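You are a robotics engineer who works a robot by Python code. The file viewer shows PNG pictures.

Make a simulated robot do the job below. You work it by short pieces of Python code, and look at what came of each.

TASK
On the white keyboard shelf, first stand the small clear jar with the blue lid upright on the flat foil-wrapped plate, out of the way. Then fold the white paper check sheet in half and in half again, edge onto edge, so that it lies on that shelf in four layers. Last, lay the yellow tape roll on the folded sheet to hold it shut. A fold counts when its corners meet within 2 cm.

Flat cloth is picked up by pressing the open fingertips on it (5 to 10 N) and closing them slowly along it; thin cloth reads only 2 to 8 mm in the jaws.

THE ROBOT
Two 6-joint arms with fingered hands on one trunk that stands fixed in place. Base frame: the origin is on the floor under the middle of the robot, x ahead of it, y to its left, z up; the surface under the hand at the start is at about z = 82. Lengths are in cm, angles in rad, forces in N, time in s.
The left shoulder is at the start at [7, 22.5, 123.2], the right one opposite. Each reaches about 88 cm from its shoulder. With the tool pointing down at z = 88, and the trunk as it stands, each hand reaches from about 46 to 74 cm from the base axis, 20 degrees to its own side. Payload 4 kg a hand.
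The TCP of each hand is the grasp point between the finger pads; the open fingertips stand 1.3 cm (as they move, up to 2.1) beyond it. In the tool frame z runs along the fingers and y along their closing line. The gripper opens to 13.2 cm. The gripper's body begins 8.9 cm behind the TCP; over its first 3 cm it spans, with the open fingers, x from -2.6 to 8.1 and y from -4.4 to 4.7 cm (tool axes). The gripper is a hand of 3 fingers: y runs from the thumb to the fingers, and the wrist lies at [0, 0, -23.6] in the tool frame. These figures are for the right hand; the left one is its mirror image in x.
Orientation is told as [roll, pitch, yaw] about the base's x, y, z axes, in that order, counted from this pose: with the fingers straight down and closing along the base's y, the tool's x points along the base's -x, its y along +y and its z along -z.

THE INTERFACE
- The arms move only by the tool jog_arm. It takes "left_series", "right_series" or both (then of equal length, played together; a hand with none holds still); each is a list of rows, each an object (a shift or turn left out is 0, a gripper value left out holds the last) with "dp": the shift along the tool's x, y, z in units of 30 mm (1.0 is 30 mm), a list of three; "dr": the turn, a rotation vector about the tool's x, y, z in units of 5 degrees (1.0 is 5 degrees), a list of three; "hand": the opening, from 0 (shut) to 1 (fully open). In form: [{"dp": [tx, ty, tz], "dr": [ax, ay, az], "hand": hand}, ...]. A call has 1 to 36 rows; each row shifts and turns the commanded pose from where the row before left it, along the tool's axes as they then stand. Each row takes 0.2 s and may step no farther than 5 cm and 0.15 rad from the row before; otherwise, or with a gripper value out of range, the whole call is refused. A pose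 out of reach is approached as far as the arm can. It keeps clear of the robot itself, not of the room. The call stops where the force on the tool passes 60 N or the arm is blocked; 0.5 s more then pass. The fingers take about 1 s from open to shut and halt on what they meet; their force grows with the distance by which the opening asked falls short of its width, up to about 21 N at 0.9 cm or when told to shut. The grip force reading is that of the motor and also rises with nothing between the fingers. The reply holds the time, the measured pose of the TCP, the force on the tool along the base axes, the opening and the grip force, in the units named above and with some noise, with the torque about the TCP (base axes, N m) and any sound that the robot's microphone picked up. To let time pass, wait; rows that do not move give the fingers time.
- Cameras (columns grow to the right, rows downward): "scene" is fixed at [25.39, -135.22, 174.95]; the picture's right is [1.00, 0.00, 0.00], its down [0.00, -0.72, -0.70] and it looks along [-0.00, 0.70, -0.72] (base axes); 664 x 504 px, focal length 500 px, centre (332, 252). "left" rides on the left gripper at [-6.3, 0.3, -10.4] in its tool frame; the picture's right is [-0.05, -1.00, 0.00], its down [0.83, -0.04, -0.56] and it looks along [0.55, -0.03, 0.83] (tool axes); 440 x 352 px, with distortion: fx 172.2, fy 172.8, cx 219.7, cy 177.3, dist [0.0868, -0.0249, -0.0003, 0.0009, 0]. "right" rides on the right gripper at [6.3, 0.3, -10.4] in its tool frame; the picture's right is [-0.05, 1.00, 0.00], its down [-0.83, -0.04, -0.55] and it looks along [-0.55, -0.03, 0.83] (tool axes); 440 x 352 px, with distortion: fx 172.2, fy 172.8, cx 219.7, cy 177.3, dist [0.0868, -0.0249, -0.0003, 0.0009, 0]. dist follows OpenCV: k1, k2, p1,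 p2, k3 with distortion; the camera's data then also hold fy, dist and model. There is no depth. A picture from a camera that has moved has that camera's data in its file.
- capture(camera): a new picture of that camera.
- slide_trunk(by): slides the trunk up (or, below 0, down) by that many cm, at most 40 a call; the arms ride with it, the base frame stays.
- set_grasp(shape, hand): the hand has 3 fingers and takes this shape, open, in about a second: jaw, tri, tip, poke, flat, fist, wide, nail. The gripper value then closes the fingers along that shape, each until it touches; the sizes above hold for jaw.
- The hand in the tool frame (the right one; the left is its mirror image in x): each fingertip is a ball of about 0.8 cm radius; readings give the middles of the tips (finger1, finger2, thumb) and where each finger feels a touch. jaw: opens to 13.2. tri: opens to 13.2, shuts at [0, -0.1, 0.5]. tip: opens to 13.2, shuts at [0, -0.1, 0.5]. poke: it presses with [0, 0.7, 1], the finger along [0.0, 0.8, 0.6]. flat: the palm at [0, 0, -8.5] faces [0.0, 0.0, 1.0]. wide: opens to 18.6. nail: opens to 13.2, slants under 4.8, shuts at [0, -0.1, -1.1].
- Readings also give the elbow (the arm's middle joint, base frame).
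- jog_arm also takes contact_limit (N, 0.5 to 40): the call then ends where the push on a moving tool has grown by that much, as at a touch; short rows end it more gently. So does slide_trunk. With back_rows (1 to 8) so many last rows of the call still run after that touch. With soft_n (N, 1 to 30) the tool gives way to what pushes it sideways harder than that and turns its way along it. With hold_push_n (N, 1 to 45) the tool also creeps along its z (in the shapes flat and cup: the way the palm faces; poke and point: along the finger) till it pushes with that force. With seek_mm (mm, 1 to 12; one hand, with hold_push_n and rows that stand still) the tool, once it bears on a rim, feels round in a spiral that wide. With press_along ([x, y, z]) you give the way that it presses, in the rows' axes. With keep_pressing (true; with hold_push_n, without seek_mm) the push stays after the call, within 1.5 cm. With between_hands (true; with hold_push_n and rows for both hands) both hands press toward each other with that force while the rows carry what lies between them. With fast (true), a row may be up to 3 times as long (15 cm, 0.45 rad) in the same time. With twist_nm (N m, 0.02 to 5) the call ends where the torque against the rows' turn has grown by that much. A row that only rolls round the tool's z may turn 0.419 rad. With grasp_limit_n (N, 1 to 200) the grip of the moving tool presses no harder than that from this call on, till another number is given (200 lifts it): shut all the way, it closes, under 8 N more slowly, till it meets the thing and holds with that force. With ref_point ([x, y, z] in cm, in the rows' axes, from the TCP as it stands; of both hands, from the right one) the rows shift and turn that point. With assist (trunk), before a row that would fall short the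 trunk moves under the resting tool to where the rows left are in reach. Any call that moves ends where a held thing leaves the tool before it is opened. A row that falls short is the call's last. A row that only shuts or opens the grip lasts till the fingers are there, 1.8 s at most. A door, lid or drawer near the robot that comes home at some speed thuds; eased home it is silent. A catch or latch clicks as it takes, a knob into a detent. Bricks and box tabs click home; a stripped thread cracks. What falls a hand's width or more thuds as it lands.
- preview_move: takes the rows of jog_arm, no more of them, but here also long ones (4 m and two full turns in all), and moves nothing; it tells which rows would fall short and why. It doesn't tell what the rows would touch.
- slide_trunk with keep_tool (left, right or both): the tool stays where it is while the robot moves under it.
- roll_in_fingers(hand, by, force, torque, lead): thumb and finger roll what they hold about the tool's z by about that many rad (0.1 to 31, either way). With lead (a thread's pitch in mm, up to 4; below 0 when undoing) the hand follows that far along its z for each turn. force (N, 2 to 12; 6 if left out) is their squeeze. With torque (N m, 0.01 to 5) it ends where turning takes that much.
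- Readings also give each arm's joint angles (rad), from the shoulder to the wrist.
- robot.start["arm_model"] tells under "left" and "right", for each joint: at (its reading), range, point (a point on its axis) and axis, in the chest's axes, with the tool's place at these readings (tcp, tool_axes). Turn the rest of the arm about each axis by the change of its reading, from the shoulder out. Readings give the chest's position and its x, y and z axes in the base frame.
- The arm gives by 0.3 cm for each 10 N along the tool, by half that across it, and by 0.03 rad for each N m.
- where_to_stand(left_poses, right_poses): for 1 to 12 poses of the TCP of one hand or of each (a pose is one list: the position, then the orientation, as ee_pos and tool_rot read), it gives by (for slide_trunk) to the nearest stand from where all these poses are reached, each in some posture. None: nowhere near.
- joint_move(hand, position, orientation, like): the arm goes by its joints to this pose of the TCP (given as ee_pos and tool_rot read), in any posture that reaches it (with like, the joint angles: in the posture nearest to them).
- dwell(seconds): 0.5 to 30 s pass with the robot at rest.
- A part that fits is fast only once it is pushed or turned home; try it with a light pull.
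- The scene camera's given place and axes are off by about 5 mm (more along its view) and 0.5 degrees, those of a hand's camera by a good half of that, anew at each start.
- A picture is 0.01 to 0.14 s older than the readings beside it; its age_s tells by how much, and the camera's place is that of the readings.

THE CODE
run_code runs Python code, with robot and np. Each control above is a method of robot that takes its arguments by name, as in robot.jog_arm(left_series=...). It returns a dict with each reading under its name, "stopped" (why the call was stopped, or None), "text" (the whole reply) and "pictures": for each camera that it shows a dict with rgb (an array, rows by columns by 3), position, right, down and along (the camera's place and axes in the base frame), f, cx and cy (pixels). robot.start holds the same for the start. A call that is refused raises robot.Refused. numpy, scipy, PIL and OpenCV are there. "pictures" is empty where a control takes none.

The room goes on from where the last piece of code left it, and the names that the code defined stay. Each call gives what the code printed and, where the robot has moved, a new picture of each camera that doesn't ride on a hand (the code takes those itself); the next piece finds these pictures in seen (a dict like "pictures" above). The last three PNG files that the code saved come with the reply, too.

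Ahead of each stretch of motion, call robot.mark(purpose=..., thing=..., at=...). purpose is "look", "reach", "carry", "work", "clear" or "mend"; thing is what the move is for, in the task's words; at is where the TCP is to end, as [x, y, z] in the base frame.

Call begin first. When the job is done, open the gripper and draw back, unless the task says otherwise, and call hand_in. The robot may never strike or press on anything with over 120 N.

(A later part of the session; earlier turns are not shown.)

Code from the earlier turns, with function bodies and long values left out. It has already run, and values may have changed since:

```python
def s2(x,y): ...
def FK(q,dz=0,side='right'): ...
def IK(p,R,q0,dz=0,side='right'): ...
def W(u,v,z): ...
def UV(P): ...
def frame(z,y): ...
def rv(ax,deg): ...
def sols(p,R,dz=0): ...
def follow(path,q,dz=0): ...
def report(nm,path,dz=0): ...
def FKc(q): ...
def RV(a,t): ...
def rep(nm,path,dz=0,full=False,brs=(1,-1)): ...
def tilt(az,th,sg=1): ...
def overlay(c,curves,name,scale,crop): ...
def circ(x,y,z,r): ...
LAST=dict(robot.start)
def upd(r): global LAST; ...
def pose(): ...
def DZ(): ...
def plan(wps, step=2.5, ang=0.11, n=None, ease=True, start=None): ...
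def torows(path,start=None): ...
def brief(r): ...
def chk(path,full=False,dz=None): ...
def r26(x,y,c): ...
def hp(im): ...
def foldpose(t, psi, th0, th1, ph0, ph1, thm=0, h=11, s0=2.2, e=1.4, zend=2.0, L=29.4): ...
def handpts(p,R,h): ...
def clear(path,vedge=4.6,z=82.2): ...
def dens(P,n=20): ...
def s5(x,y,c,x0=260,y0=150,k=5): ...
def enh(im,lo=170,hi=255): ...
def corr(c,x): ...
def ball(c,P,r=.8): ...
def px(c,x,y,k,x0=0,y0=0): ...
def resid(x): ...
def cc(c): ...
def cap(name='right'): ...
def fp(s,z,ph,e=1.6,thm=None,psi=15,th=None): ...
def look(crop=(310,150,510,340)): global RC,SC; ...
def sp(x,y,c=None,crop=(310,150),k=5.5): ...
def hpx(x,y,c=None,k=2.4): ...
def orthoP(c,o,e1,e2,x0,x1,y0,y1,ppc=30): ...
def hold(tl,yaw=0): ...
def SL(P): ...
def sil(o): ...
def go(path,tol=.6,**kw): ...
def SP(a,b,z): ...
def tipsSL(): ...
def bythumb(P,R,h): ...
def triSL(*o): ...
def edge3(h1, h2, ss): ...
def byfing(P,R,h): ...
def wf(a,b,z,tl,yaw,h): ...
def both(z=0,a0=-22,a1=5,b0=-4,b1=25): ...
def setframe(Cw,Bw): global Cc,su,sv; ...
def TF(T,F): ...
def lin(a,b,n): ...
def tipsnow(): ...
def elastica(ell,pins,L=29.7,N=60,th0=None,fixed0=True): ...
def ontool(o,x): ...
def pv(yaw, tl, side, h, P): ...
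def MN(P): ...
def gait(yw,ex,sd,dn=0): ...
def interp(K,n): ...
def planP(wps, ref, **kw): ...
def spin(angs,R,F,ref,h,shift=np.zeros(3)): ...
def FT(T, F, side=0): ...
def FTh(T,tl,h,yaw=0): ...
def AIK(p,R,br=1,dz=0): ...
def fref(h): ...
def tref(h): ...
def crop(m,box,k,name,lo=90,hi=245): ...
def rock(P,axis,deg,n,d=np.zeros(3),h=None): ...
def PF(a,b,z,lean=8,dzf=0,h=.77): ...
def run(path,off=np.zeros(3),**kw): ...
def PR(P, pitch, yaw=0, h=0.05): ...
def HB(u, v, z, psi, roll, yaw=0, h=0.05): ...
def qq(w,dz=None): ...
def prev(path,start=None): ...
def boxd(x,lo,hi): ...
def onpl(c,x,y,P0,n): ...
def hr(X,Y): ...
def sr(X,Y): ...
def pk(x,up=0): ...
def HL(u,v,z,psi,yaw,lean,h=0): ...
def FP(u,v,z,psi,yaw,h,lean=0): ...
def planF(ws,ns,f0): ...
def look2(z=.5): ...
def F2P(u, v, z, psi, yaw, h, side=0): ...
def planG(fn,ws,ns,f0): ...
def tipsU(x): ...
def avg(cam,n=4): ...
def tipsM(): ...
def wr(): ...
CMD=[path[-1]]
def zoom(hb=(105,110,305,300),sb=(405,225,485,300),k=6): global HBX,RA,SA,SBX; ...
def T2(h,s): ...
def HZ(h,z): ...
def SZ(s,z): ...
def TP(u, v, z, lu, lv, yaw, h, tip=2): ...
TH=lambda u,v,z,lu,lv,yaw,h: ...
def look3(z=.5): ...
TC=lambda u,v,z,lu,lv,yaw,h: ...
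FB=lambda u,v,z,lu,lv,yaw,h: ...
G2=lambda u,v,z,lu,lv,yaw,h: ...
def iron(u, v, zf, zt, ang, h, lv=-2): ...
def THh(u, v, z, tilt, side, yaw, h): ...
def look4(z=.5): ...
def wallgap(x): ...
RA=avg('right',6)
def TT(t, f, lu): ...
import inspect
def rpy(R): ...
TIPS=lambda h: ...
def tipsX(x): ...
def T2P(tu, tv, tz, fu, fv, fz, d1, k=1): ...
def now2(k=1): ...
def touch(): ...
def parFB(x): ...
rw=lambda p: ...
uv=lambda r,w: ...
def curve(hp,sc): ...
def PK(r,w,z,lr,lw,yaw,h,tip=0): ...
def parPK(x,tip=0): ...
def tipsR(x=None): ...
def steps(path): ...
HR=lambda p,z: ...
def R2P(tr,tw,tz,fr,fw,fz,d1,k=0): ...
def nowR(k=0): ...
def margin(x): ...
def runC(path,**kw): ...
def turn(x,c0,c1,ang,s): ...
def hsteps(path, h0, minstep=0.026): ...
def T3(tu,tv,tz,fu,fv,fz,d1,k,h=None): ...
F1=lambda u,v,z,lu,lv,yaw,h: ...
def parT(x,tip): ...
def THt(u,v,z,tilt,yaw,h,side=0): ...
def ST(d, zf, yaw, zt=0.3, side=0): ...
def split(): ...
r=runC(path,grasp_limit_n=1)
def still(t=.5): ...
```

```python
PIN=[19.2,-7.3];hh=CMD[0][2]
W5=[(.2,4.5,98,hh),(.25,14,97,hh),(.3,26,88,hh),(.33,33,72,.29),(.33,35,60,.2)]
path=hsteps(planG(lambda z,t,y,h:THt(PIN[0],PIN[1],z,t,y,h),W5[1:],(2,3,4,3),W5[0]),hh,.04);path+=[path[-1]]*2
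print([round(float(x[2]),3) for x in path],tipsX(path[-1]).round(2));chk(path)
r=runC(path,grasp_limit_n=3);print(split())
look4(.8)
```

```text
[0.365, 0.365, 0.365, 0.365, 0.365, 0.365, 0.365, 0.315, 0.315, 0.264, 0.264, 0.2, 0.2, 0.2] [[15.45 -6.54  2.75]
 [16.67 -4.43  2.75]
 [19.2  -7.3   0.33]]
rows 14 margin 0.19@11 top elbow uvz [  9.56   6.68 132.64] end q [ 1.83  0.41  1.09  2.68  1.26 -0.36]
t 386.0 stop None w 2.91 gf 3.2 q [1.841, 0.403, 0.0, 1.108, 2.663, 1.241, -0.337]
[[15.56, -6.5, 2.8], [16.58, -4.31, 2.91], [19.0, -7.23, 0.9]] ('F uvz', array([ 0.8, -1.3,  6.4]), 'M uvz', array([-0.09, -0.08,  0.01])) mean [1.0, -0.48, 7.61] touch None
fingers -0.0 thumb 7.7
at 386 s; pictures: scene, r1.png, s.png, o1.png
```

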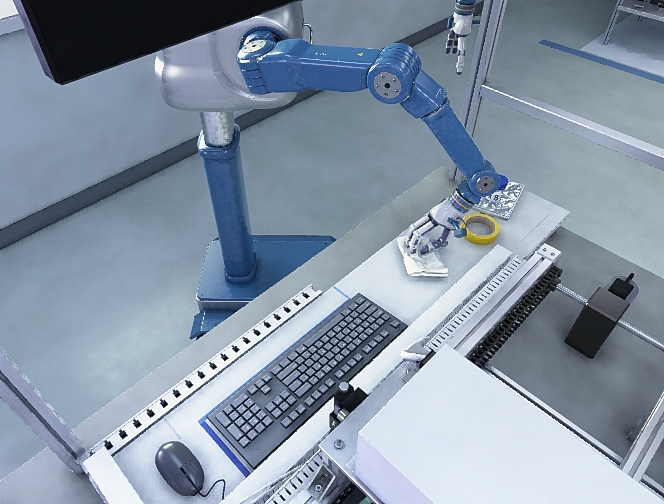

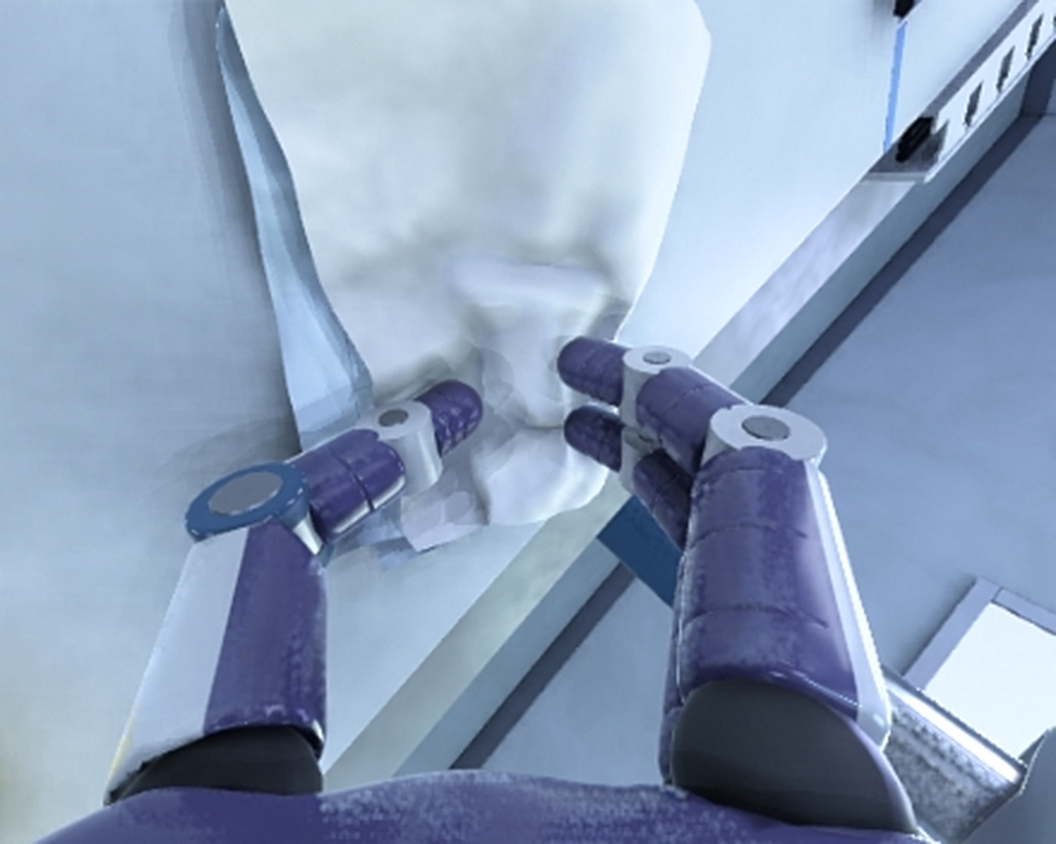

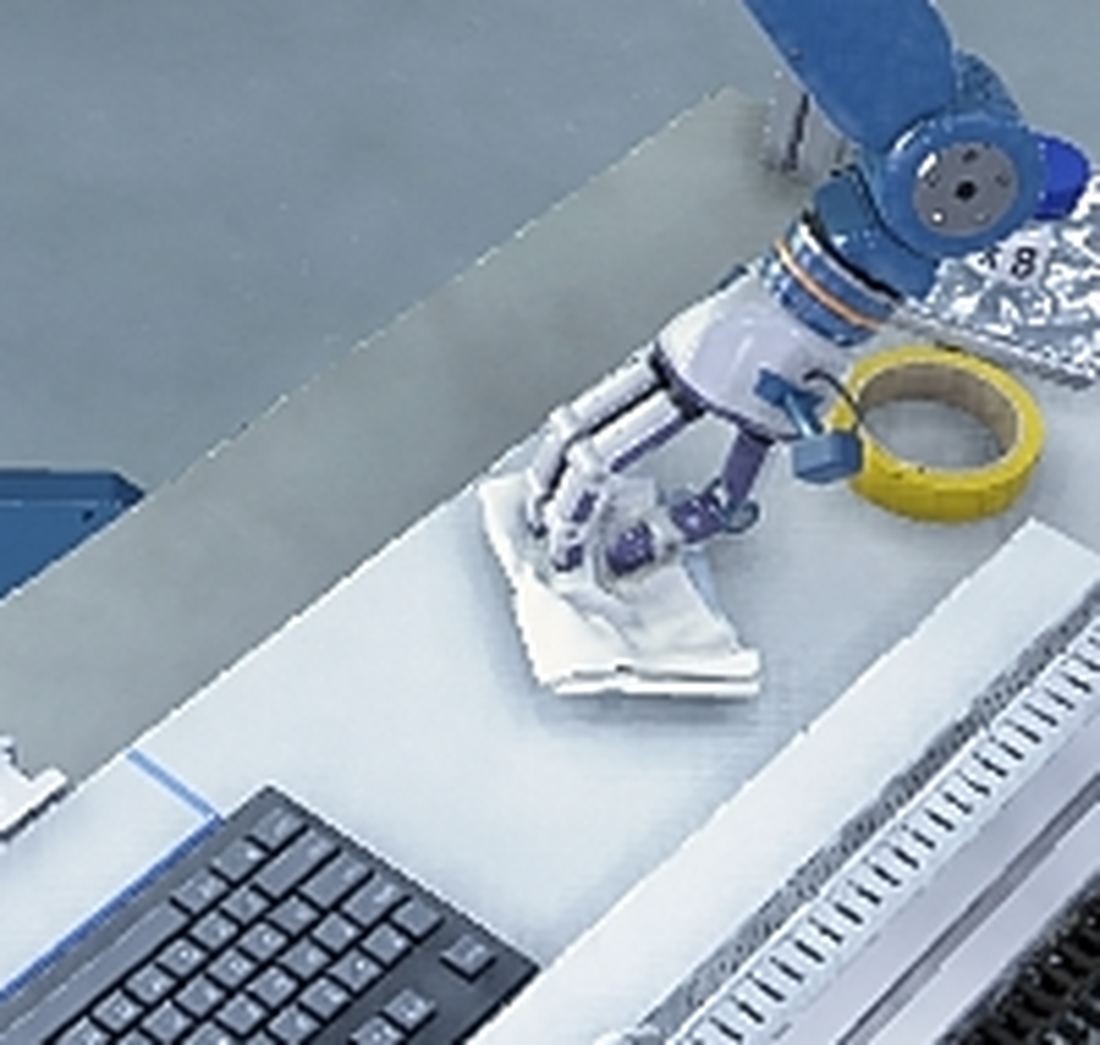

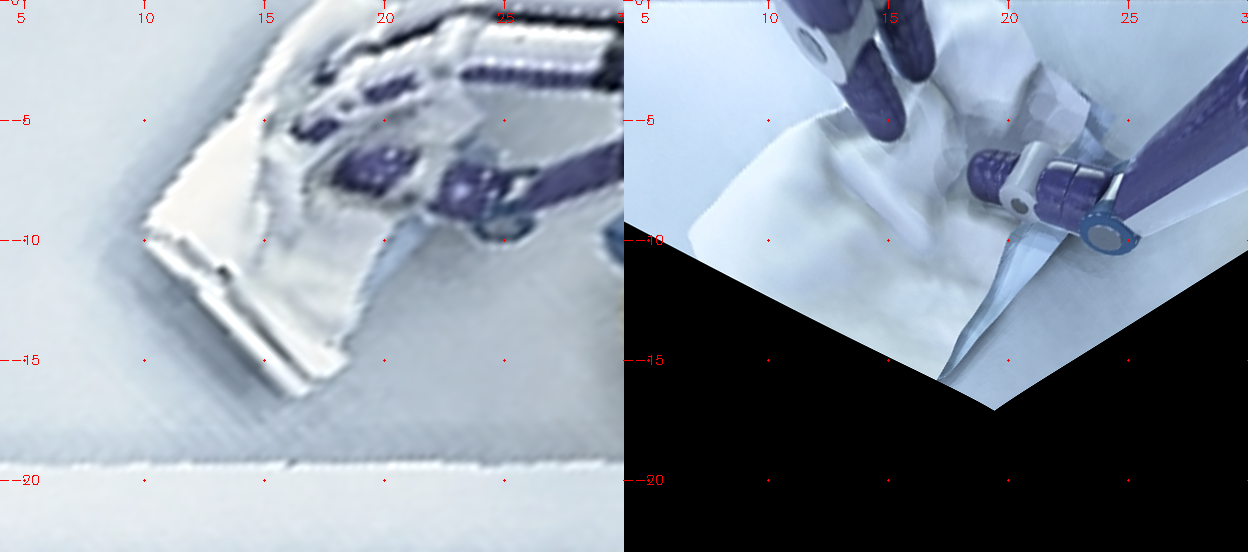

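```python
zoom(hb=(120,150,270,245),sb=(388,228,458,285),k=8)
crop(RA['m'],(120,150,270,245),8,'c1.png',70,235)
```

```text
at 386 s; pictures: c2.png, c1.png
```

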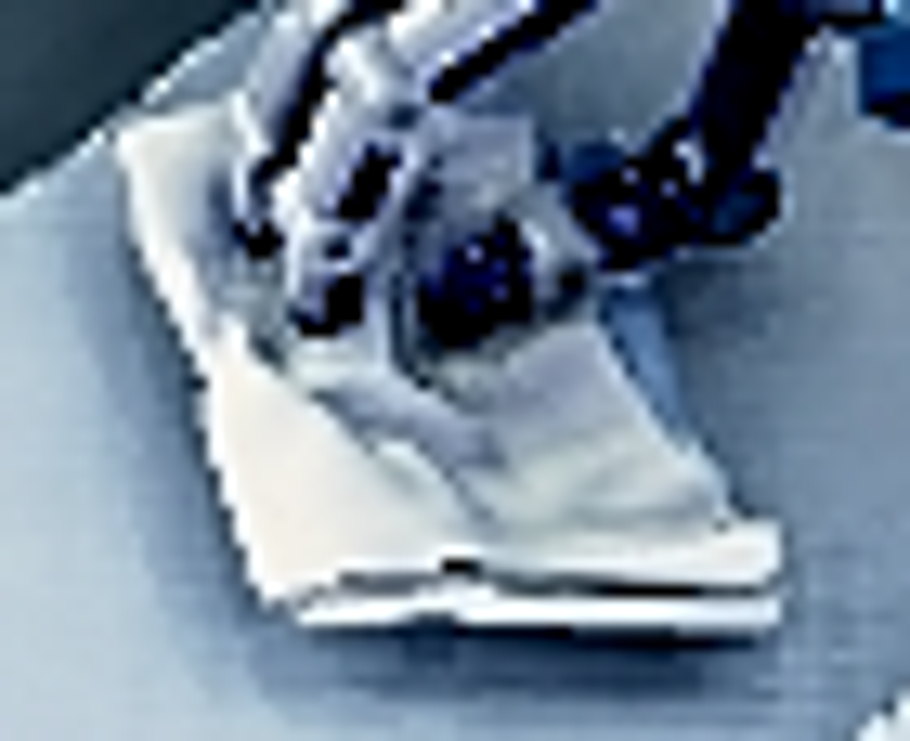

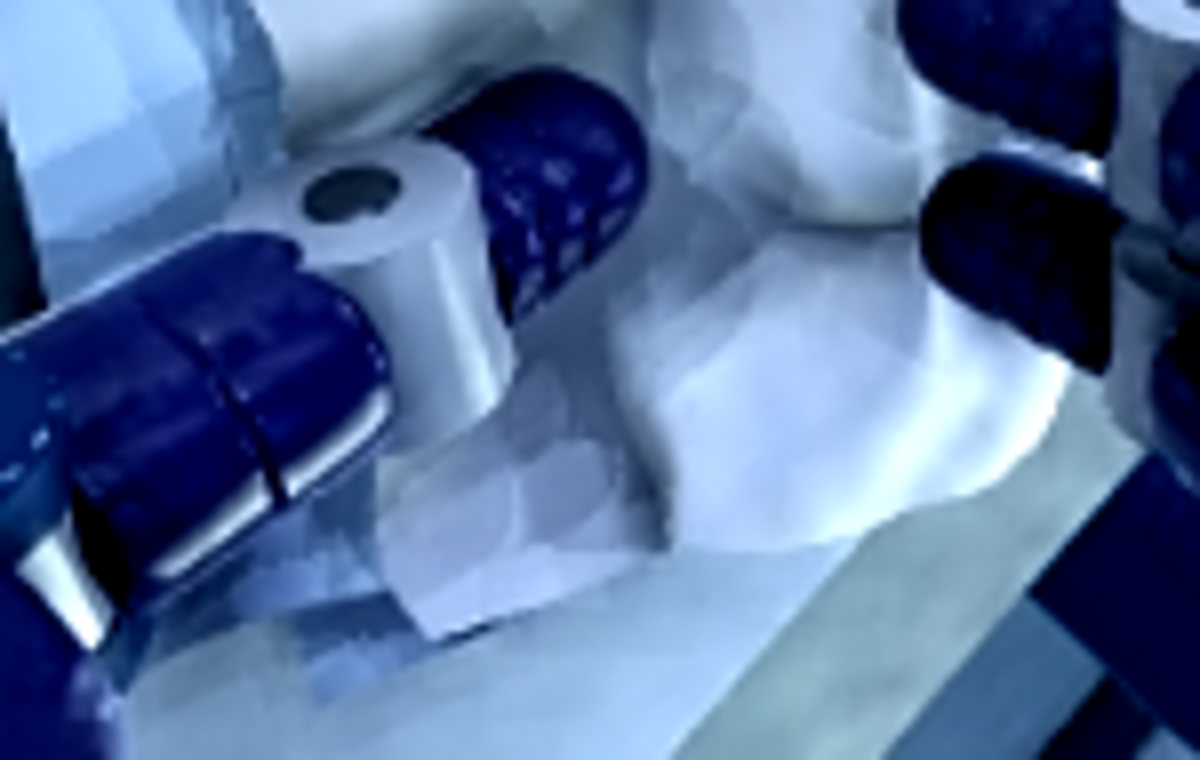

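```python
import inspect
look4(0.5)
print(tipsM())
```

```text
[[15.56, -6.5, 2.8], [16.58, -4.31, 2.91], [19.0, -7.23, 0.9]]
at 386 s; pictures: r1.png, s.png, o1.png
```

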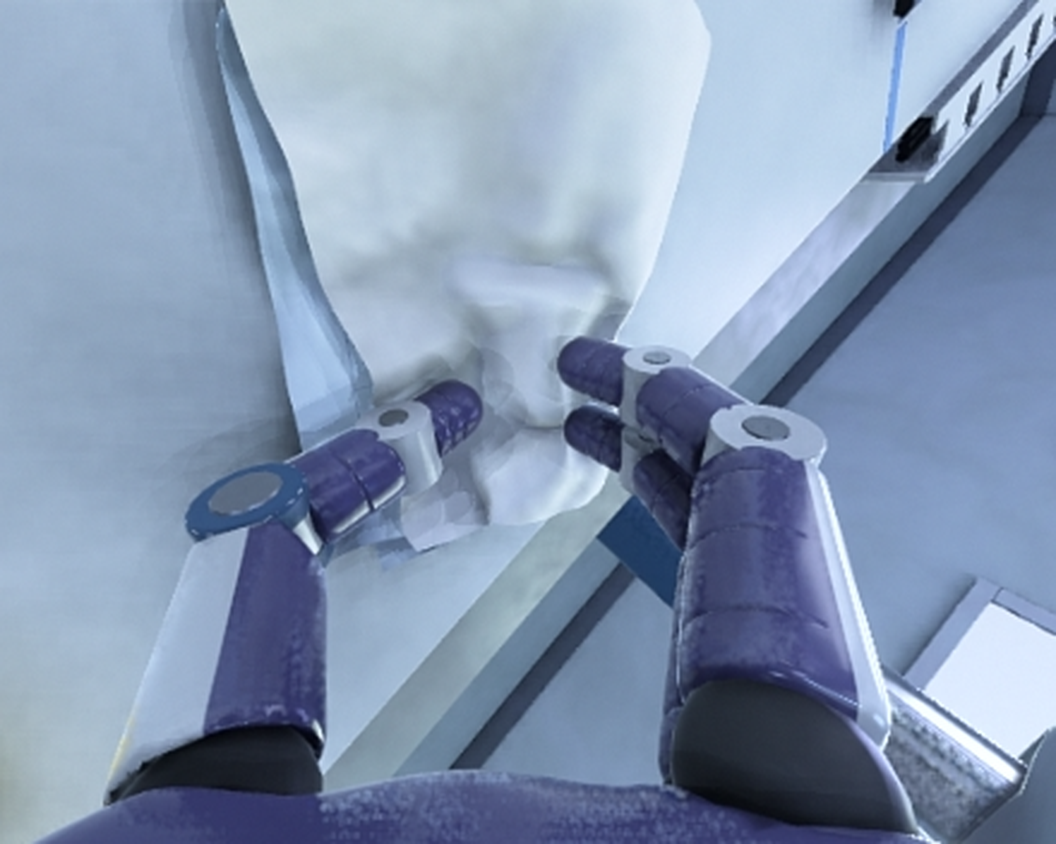

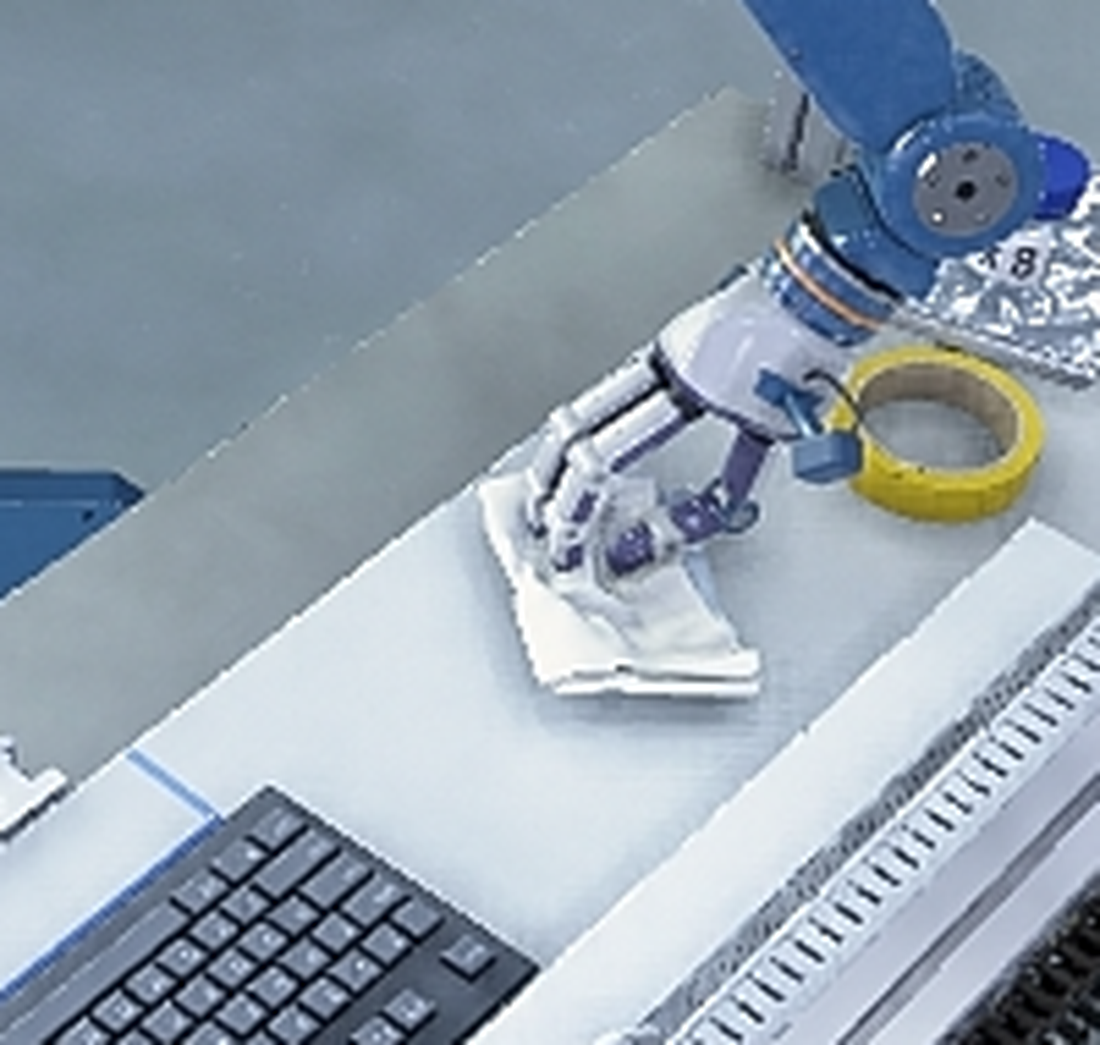

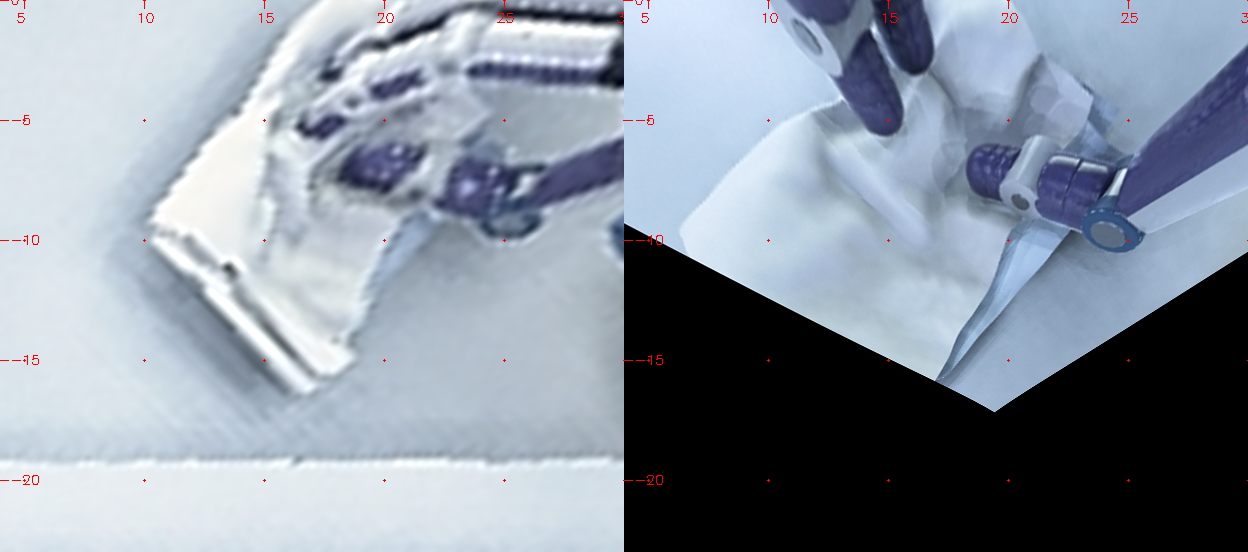

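```python
zoom((120,150,270,245),(388,228,458,285),8)
crop(RA['m'],(120,150,270,245),8,'c1.png',90,230)
print(T2((435,640),(530,120)))
for z in (0.2,0.6,1,1.5,2): print(z,'D',HZ((435,640),z),'A',HZ((315,703),z),'Dp',HZ((130,690),z))
```

```text
(array([22.9, -5.6,  2.1]), 0.0)
0.2 D [23.6 -3.7] A [24.8 -4.3] Dp [25.3 -6.2]
0.6 D [23.5 -4.1] A [24.6 -4.7] Dp [25.1 -6.5]
1 D [23.3 -4.5] A [24.4 -5.1] Dp [24.9 -6.8]
1.5 D [23.1 -5. ] A [24.1 -5.5] Dp [24.6 -7.2]
2 D [22.9 -5.5] A [23.9 -6. ] Dp [24.3 -7.5]
at 386 s; pictures: c2.png, c1.png
```

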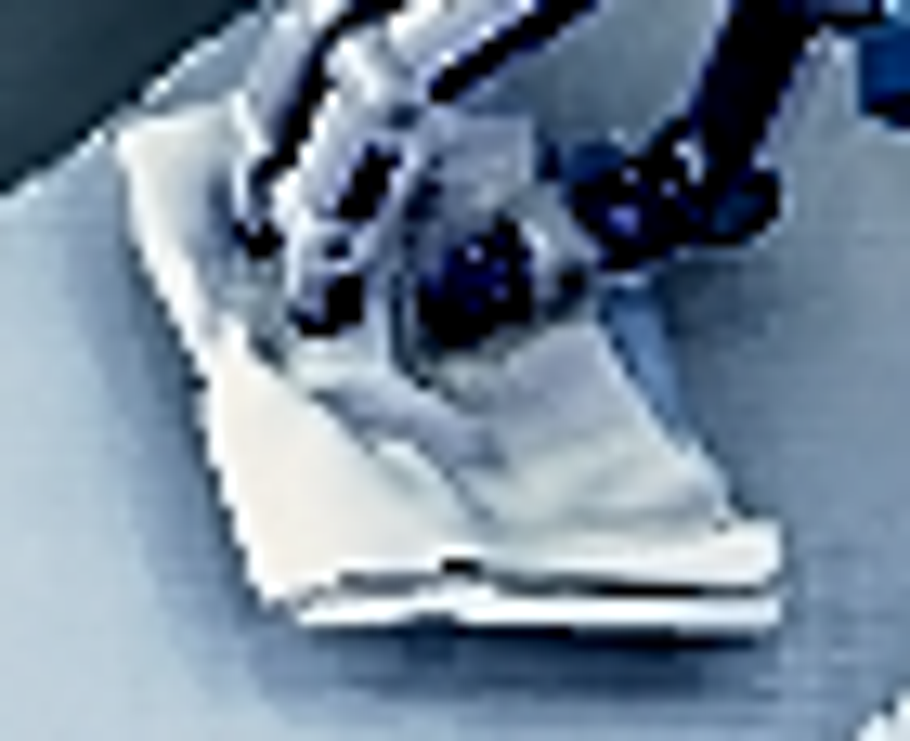

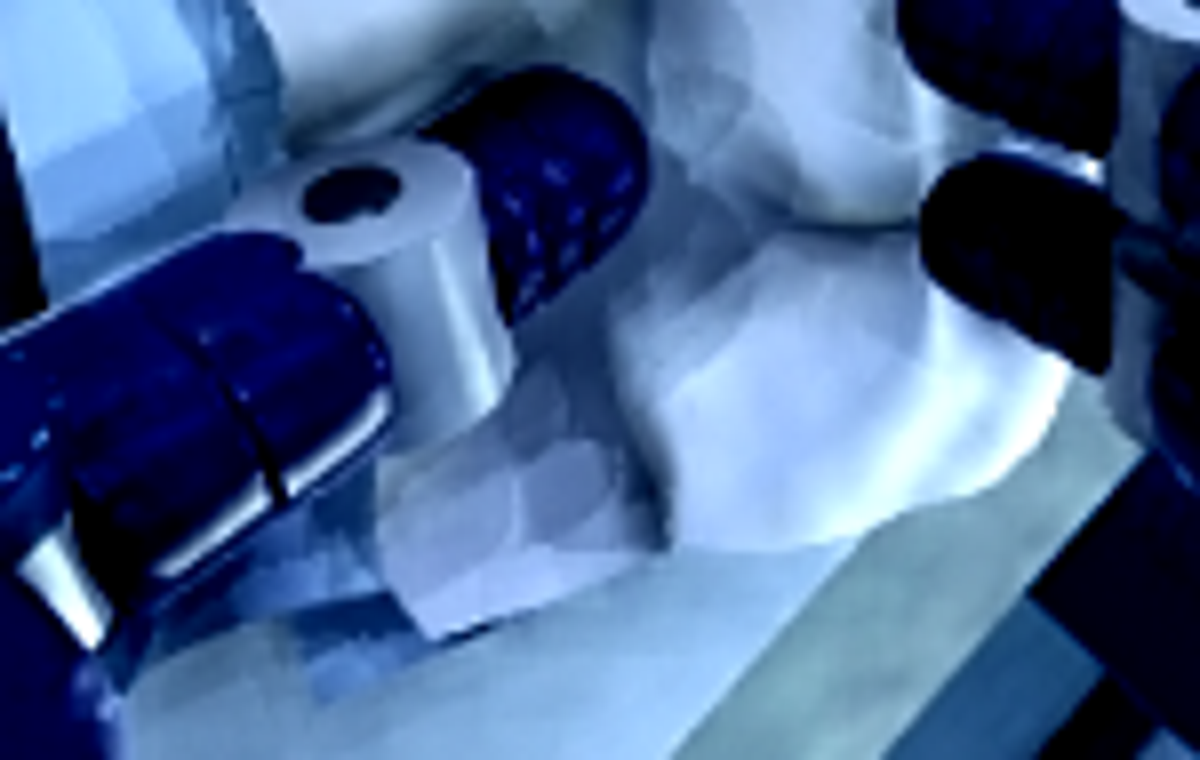

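```python
print([n for n in ('curve','look','px','onz','tri','avg') if n in globals()])
for s in [(120,135),(160,250),(205,350),(210,440),(260,590),(300,620),(780,628),(780,540),(225,120),(420,115)]:
    print(s,[SZ(s,z).tolist() for z in (.3,1,2,3)])
zoom((85,0,325,250),(388,228,458,285),4)
crop(RA['m'],(85,0,325,250),4,'c1.png',130,245)
```

```text
['curve', 'look', 'px', 'onz', 'tri', 'avg']
(120, 135) [[18.3, 1.0], [17.7, 0.6], [16.9, 0.0], [16.0, -0.6]]
(160, 250) [[16.3, -1.6], [15.7, -2.0], [14.9, -2.6], [14.1, -3.2]]
(205, 350) [[14.8, -4.1], [14.2, -4.4], [13.4, -5.0], [12.6, -5.5]]
(210, 440) [[13.0, -5.7], [12.4, -6.0], [11.6, -6.6], [10.8, -7.1]]
(260, 590) [[10.6, -8.8], [10.0, -9.2], [9.3, -9.7], [8.5, -10.2]]
(300, 620) [[10.5, -9.9], [10.0, -10.2], [9.2, -10.7], [8.4, -11.1]]
(780, 628) [[16.8, -16.4], [16.2, -16.7], [15.3, -17.1], [14.5, -17.5]]
(780, 540) [[18.6, -15.1], [18.0, -15.4], [17.2, -15.8], [16.3, -16.2]]
(225, 120) [[20.2, -0.2], [19.6, -0.6], [18.7, -1.2], [17.8, -1.8]]
(420, 115) [[23.1, -2.9], [22.5, -3.3], [21.6, -3.9], [20.6, -4.4]]
at 386 s; pictures: c2.png, c1.png
```

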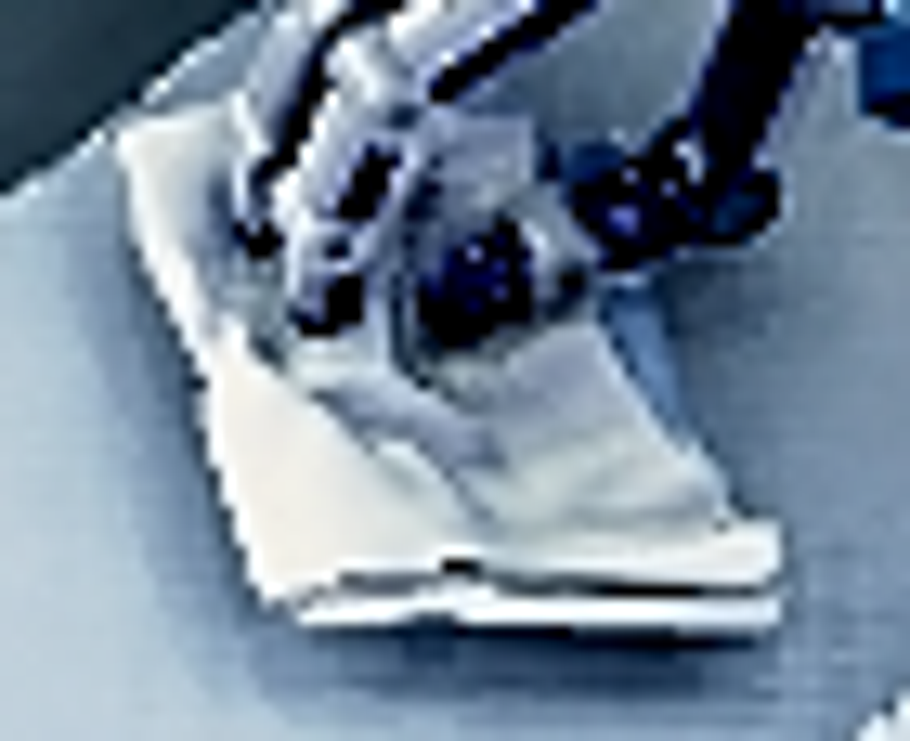

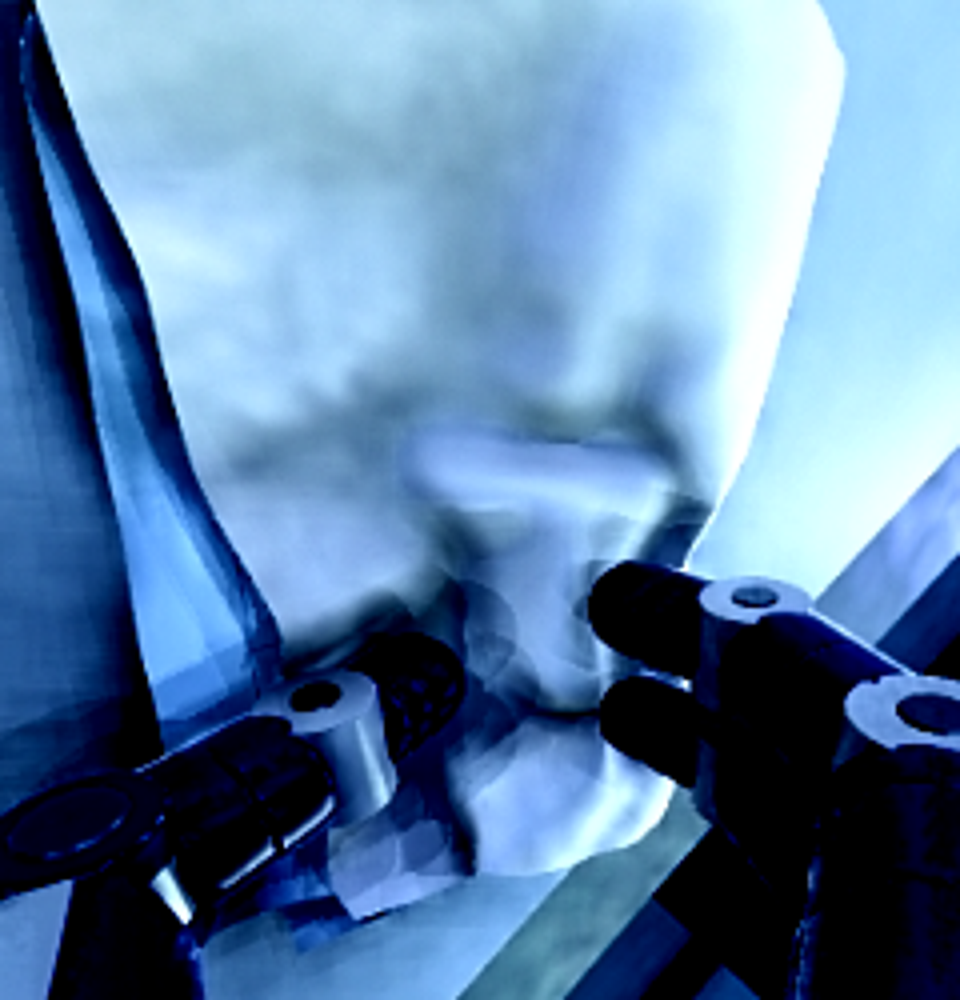

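```python
print(curve([(845,60),(800,280),(745,470),(690,560),(665,810),(640,845)],[(120,135),(160,250),(205,350),(210,440),(260,590)]))
print(curve([(640,845),(570,868),(520,876),(475,875),(420,895),(355,918)],[(120,135),(225,110),(330,100),(420,115),(530,120)]))
print('L4 edge',curve([(35,0),(140,270),(200,490),(280,630)],[(780,540),(725,515),(660,420),(600,330),(590,260)]))
print('L3 edge',curve([(25,90),(100,420),(160,730)],[(740,520),(690,420),(650,290),(600,170)]))
for h in [(845,60),(800,280),(745,470),(690,560),(665,810),(640,845),(570,868),(475,875)]: print(h,[HZ(h,z).tolist() for z in (.5,1,2,3)])
```

```text
[([8.7, -10.3, 2.6], 0.31), ([10.0, -8.5, 2.3], 0.03), ([11.9, -6.2, 2.1], 0.02), ([13.4, -5.1, 1.5], 0.01), ([17.1, 0.2, 1.7], 0.04), ([18.0, 0.8, 1.1], 0.27)]
[([18.3, -2.1, 3.2], 0.0), ([19.7, -1.2, 1.6], 0.0), ([21.0, 1.2, -1.2], 0.0), ([20.6, -6.9, 4.6], 0.0), ([21.5, -6.4, 3.6], 0.0), ([22.9, -5.6, 2.1], 0.02)]
L4 edge [([17.2, -15.7, 1.9], 0.0), ([18.0, -14.0, 1.0], 0.0), ([19.3, -11.9, 0.6], 0.01), ([20.0, -9.9, 1.0], 0.0)]
L3 edge [([17.6, -15.1, 1.5], 0.33), ([19.5, -13.1, -0.1], 0.03), ([22.6, -9.4, -0.6], 0.04)]
(845, 60) [[6.3, -9.7], [6.9, -9.9], [8.1, -10.4], [9.3, -10.8]]
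(800, 280) [[8.2, -7.2], [8.7, -7.5], [9.7, -8.2], [10.7, -8.9]]
(745, 470) [[10.7, -4.8], [11.1, -5.2], [11.9, -6.1], [12.7, -7.1]]
(690, 560) [[12.8, -4.1], [13.1, -4.6], [13.7, -5.6], [14.3, -6.5]]
(665, 810) [[16.8, 1.9], [16.9, 1.1], [17.2, -0.4], [17.4, -1.9]]
(640, 845) [[18.0, 2.1], [18.1, 1.4], [18.2, -0.2], [18.3, -1.7]]
(570, 868) [[19.8, 0.4], [19.8, -0.3], [19.7, -1.7], [19.7, -3.1]]
(475, 875) [[21.4, -2.2], [21.3, -2.8], [21.1, -3.9], [20.9, -5.1]]
at 386 s; pictures: none, as the robot has not moved
```

```python
for yaw in (60,45,35,25):
    print(yaw,[(t,round(margin(THt(19.2,-7.3,.3,t,yaw,.3))[0],2)) for t in (0,10,15,20,25,30,35)])
for yaw in (25,35):
  for side in (10,20):
    print(yaw,side,[(t,round(margin(THt(19.2,-7.3,.3,t,yaw,.3,side))[0],2)) for t in (0,10,15,20,25,30,35)])
```

```text
60 [(0, 0.7), (10, 0.51), (15, 0.41), (20, 0.34), (25, 0.28), (30, 0.24), (35, 0.2)]
45 [(0, 0.7), (10, 0.44), (15, 0.32), (20, 0.23), (25, 0.16), (30, 0.11), (35, 0.07)]
35 [(0, 0.7), (10, 0.4), (15, 0.27), (20, 0.17), (25, 0.09), (30, 0.03), (35, -0.02)]
25 [(0, 0.71), (10, 0.36), (15, 0.22), (20, 0.11), (25, 0.03), (30, -0.04), (35, -0.1)]
25 10 [(0, 0.74), (10, 0.48), (15, 0.34), (20, 0.23), (25, 0.14), (30, 0.07), (35, 0.01)]
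25 20 [(0, 0.75), (10, 0.56), (15, 0.43), (20, 0.32), (25, 0.24), (30, 0.17), (35, 0.11)]
35 10 [(0, 0.72), (10, 0.57), (15, 0.43), (20, 0.31), (25, 0.23), (30, 0.16), (35, 0.1)]
35 20 [(0, 0.7), (10, 0.7), (15, 0.55), (20, 0.44), (25, 0.34), (30, 0.27), (35, 0.22)]
at 386 s; pictures: none, as the robot has not moved
```

```python
robot.mark(purpose='work',thing='white paper check sheet (crease the second fold)',at=list(THt(19.2,-7.3,.27,3,60,.27)[0]))
path=[THt(19.2,-7.3,z,t,60,h) for z,t,h in [(.31,31,.2),(.29,25,.2),(.28,19,.2),(.27,14,.2),(.27,11,.2),(.27,8,.27),(.27,6,.27),(.27,4.5,.27),(.27,3.5,.27),(.27,3.5,.27),(.27,3.5,.27)]]
print([np.round(tipsX(x)[:2,2],2).tolist() for x in path])
r=runC(path);print(split())
look4(.5)
```

```text
[[2.47, 2.47], [2.04, 2.04], [1.6, 1.6], [1.23, 1.23], [1.0, 1.0], [0.91, 0.91], [0.72, 0.72], [0.58, 0.58], [0.49, 0.49], [0.49, 0.49], [0.49, 0.49]]
t 388.7 stop None w 3.35 gf 0.1 q [2.241, 0.805, 0.0, 1.688, 2.173, 0.621, -0.079]
[[14.53, -5.76, 1.1], [15.68, -3.58, 0.84], [19.28, -7.11, 0.92]] ('F uvz', array([-2.4,  1.6, 18.1]), 'M uvz', array([-0.11, -0.12, -0.02])) mean [-2.98, -0.9, 16.87] touch None
fingers 4.5 thumb 12.3
at 389 s; pictures: scene, r1.png, s.png, o1.png
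```

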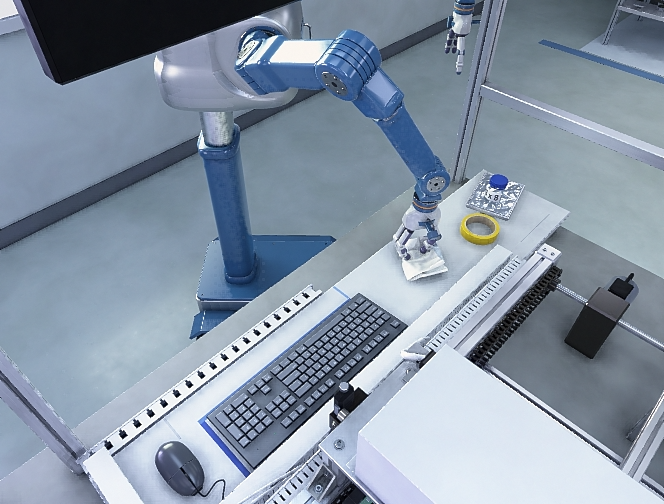

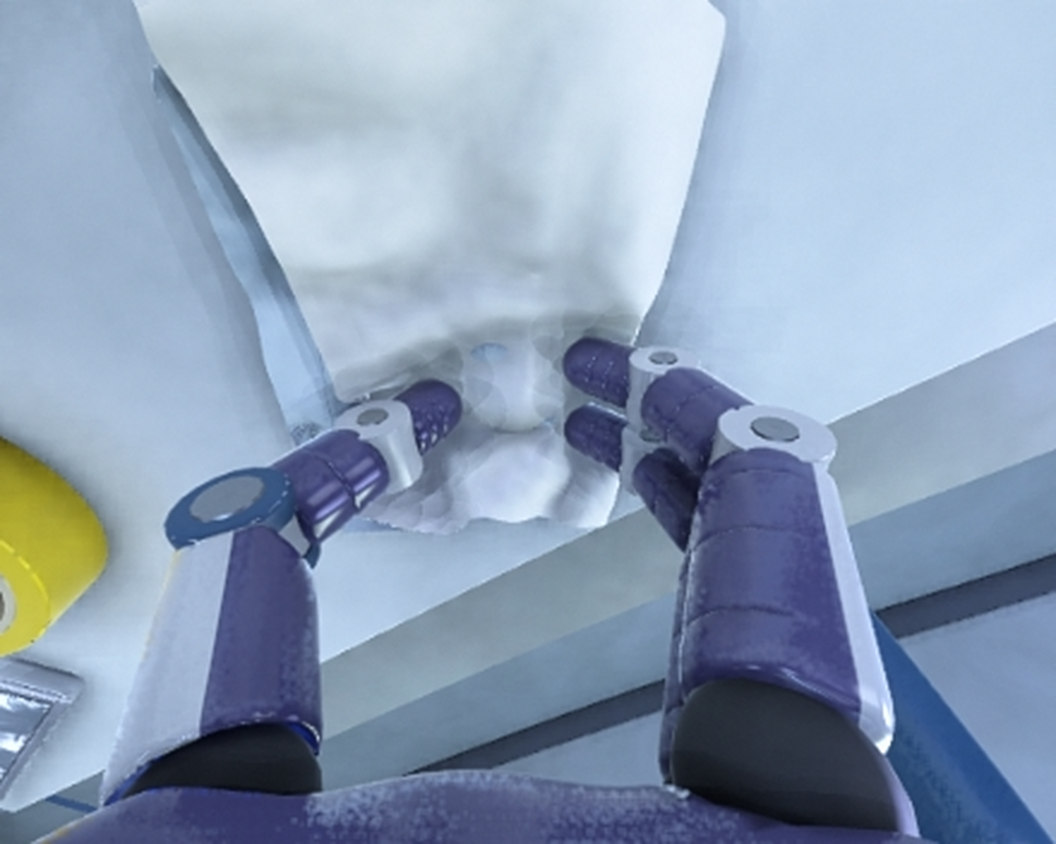

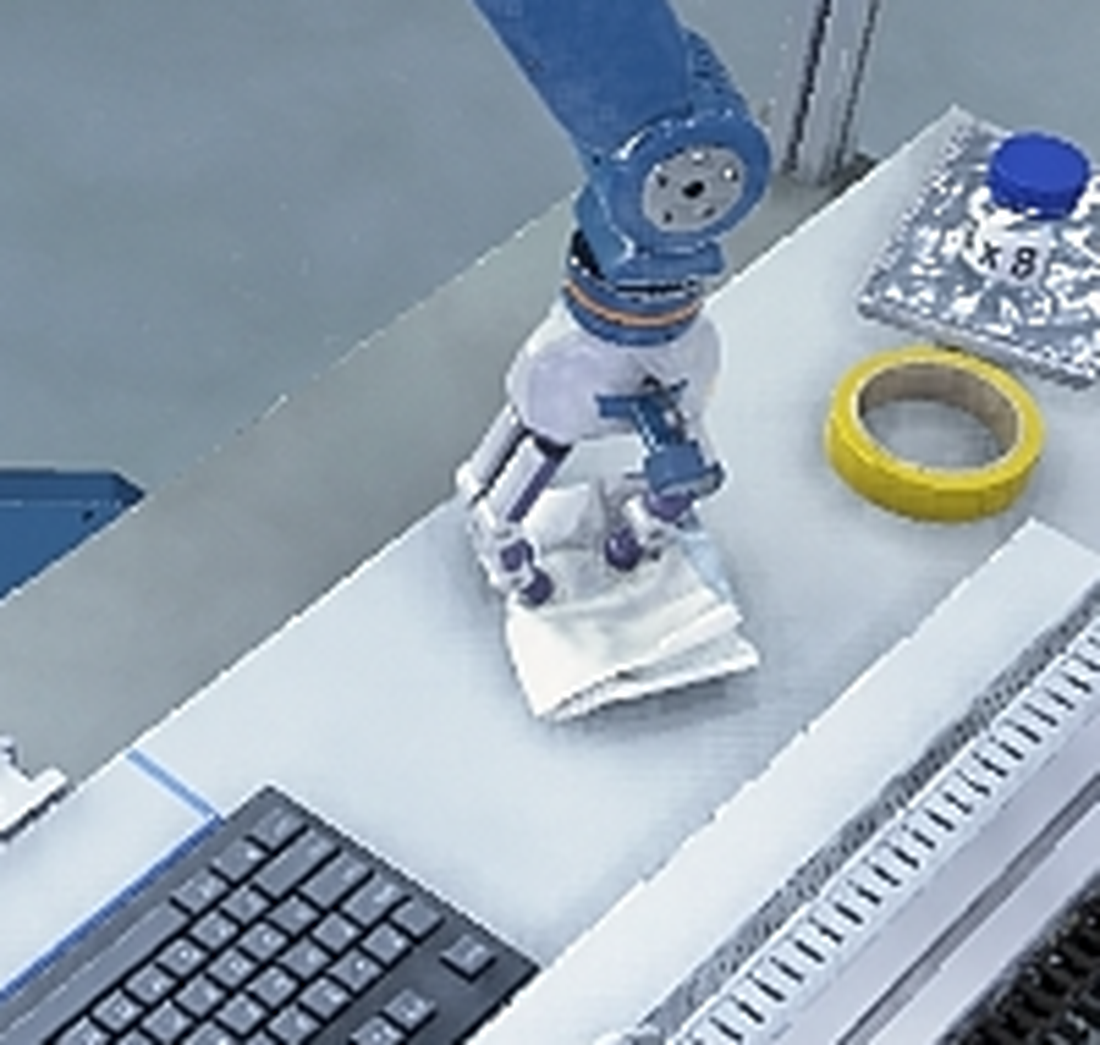

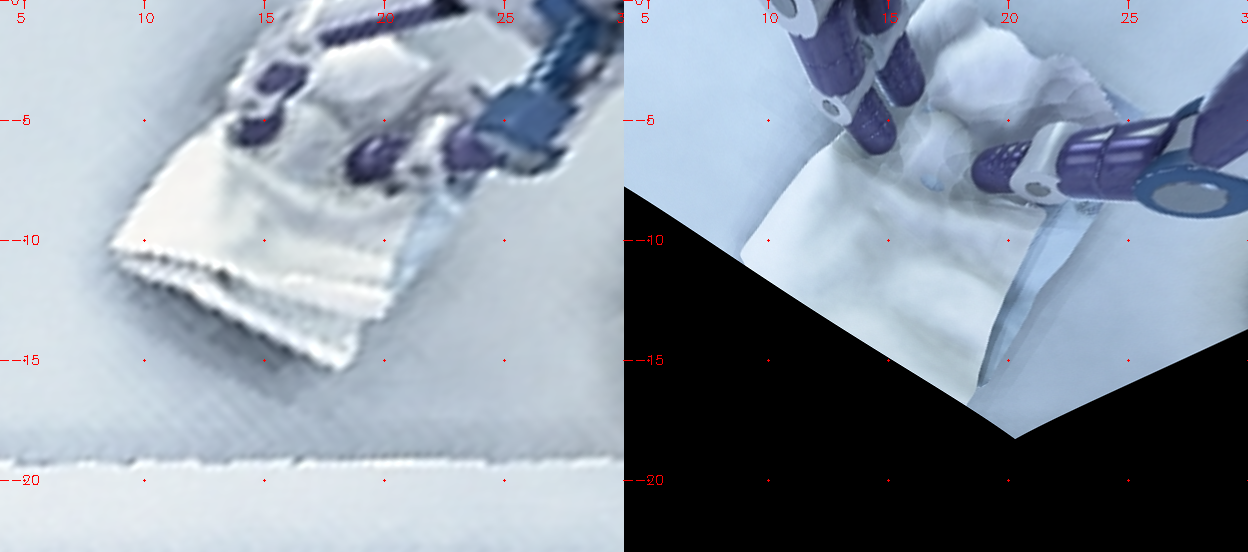

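```python
zoom((110,130,280,240),(388,228,458,285),7)
crop(RA['m'],(110,130,280,240),7,'c1.png',110,235)
```

```text
at 389 s; pictures: c2.png, c1.png
```

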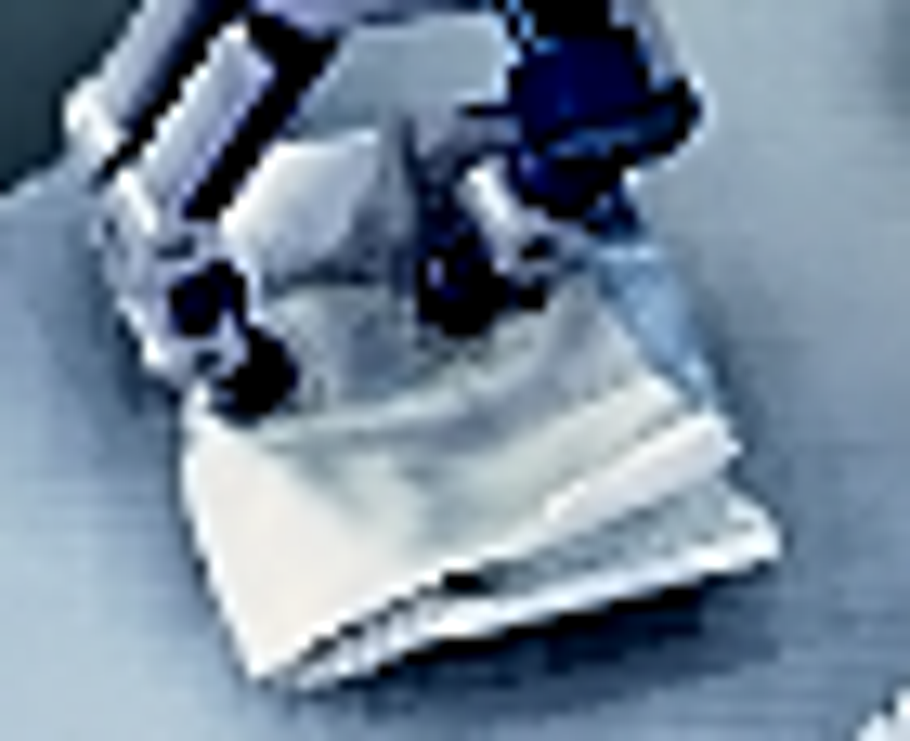

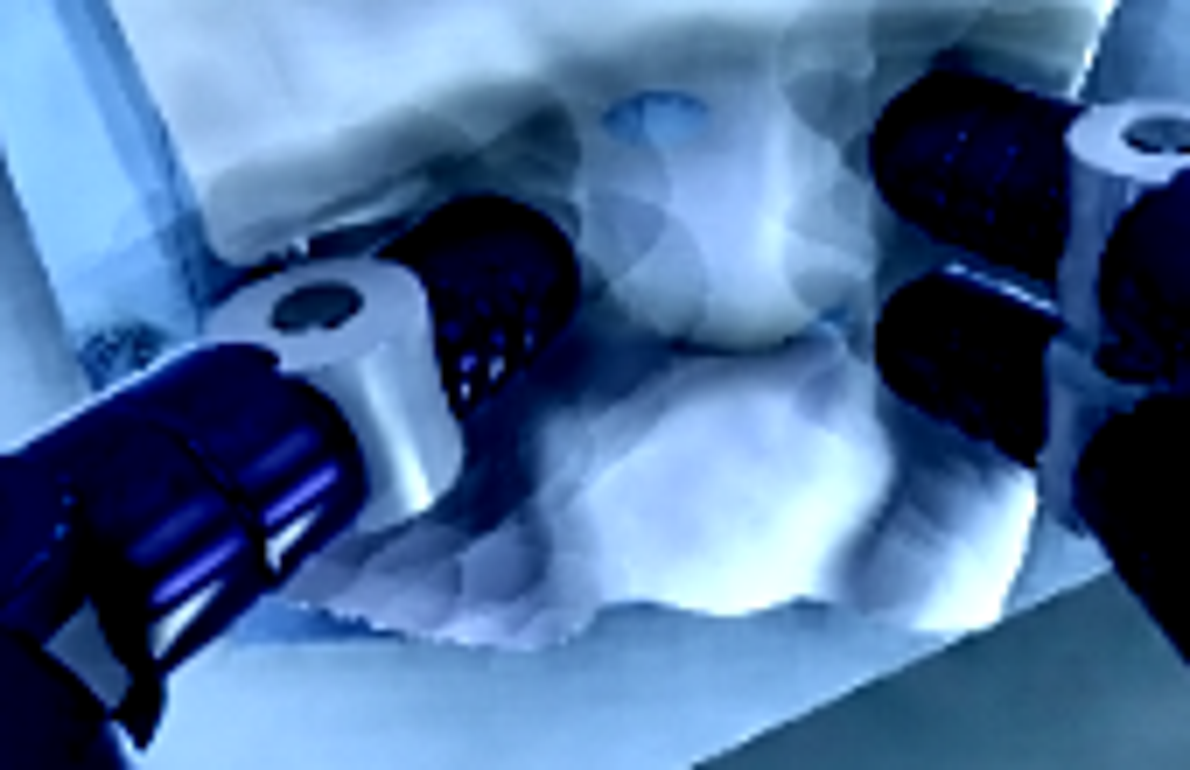

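```python
robot.mark(purpose='work',thing='white paper check sheet (crease, turn the packet)',at=list(THt(19.2,-7.3,.27,2,100,.325)[0]))
path=[THt(19.2,-7.3,.27,t,60,h) for t,h in [(3.2,.325),(2.8,.325),(2.4,.325),(2.2,.325)]]
r=runC(path);print(split())
look4(.5)
```

```text
t 390.0 stop None w 4.47 gf 2.8 q [2.262, 0.841, 0.0, 1.71, 2.114, 0.611, -0.047]
[[13.56, -5.26, 0.9], [15.32, -3.51, 0.95], [19.51, -7.31, 1.1]] ('F uvz', array([ 0.4, -0.2, 17.5]), 'M uvz', array([-0.13, -0.21, -0.01])) mean None touch None
fingers 4.8 thumb 12.7
at 390 s; pictures: scene, r1.png, s.png, o1.png
```

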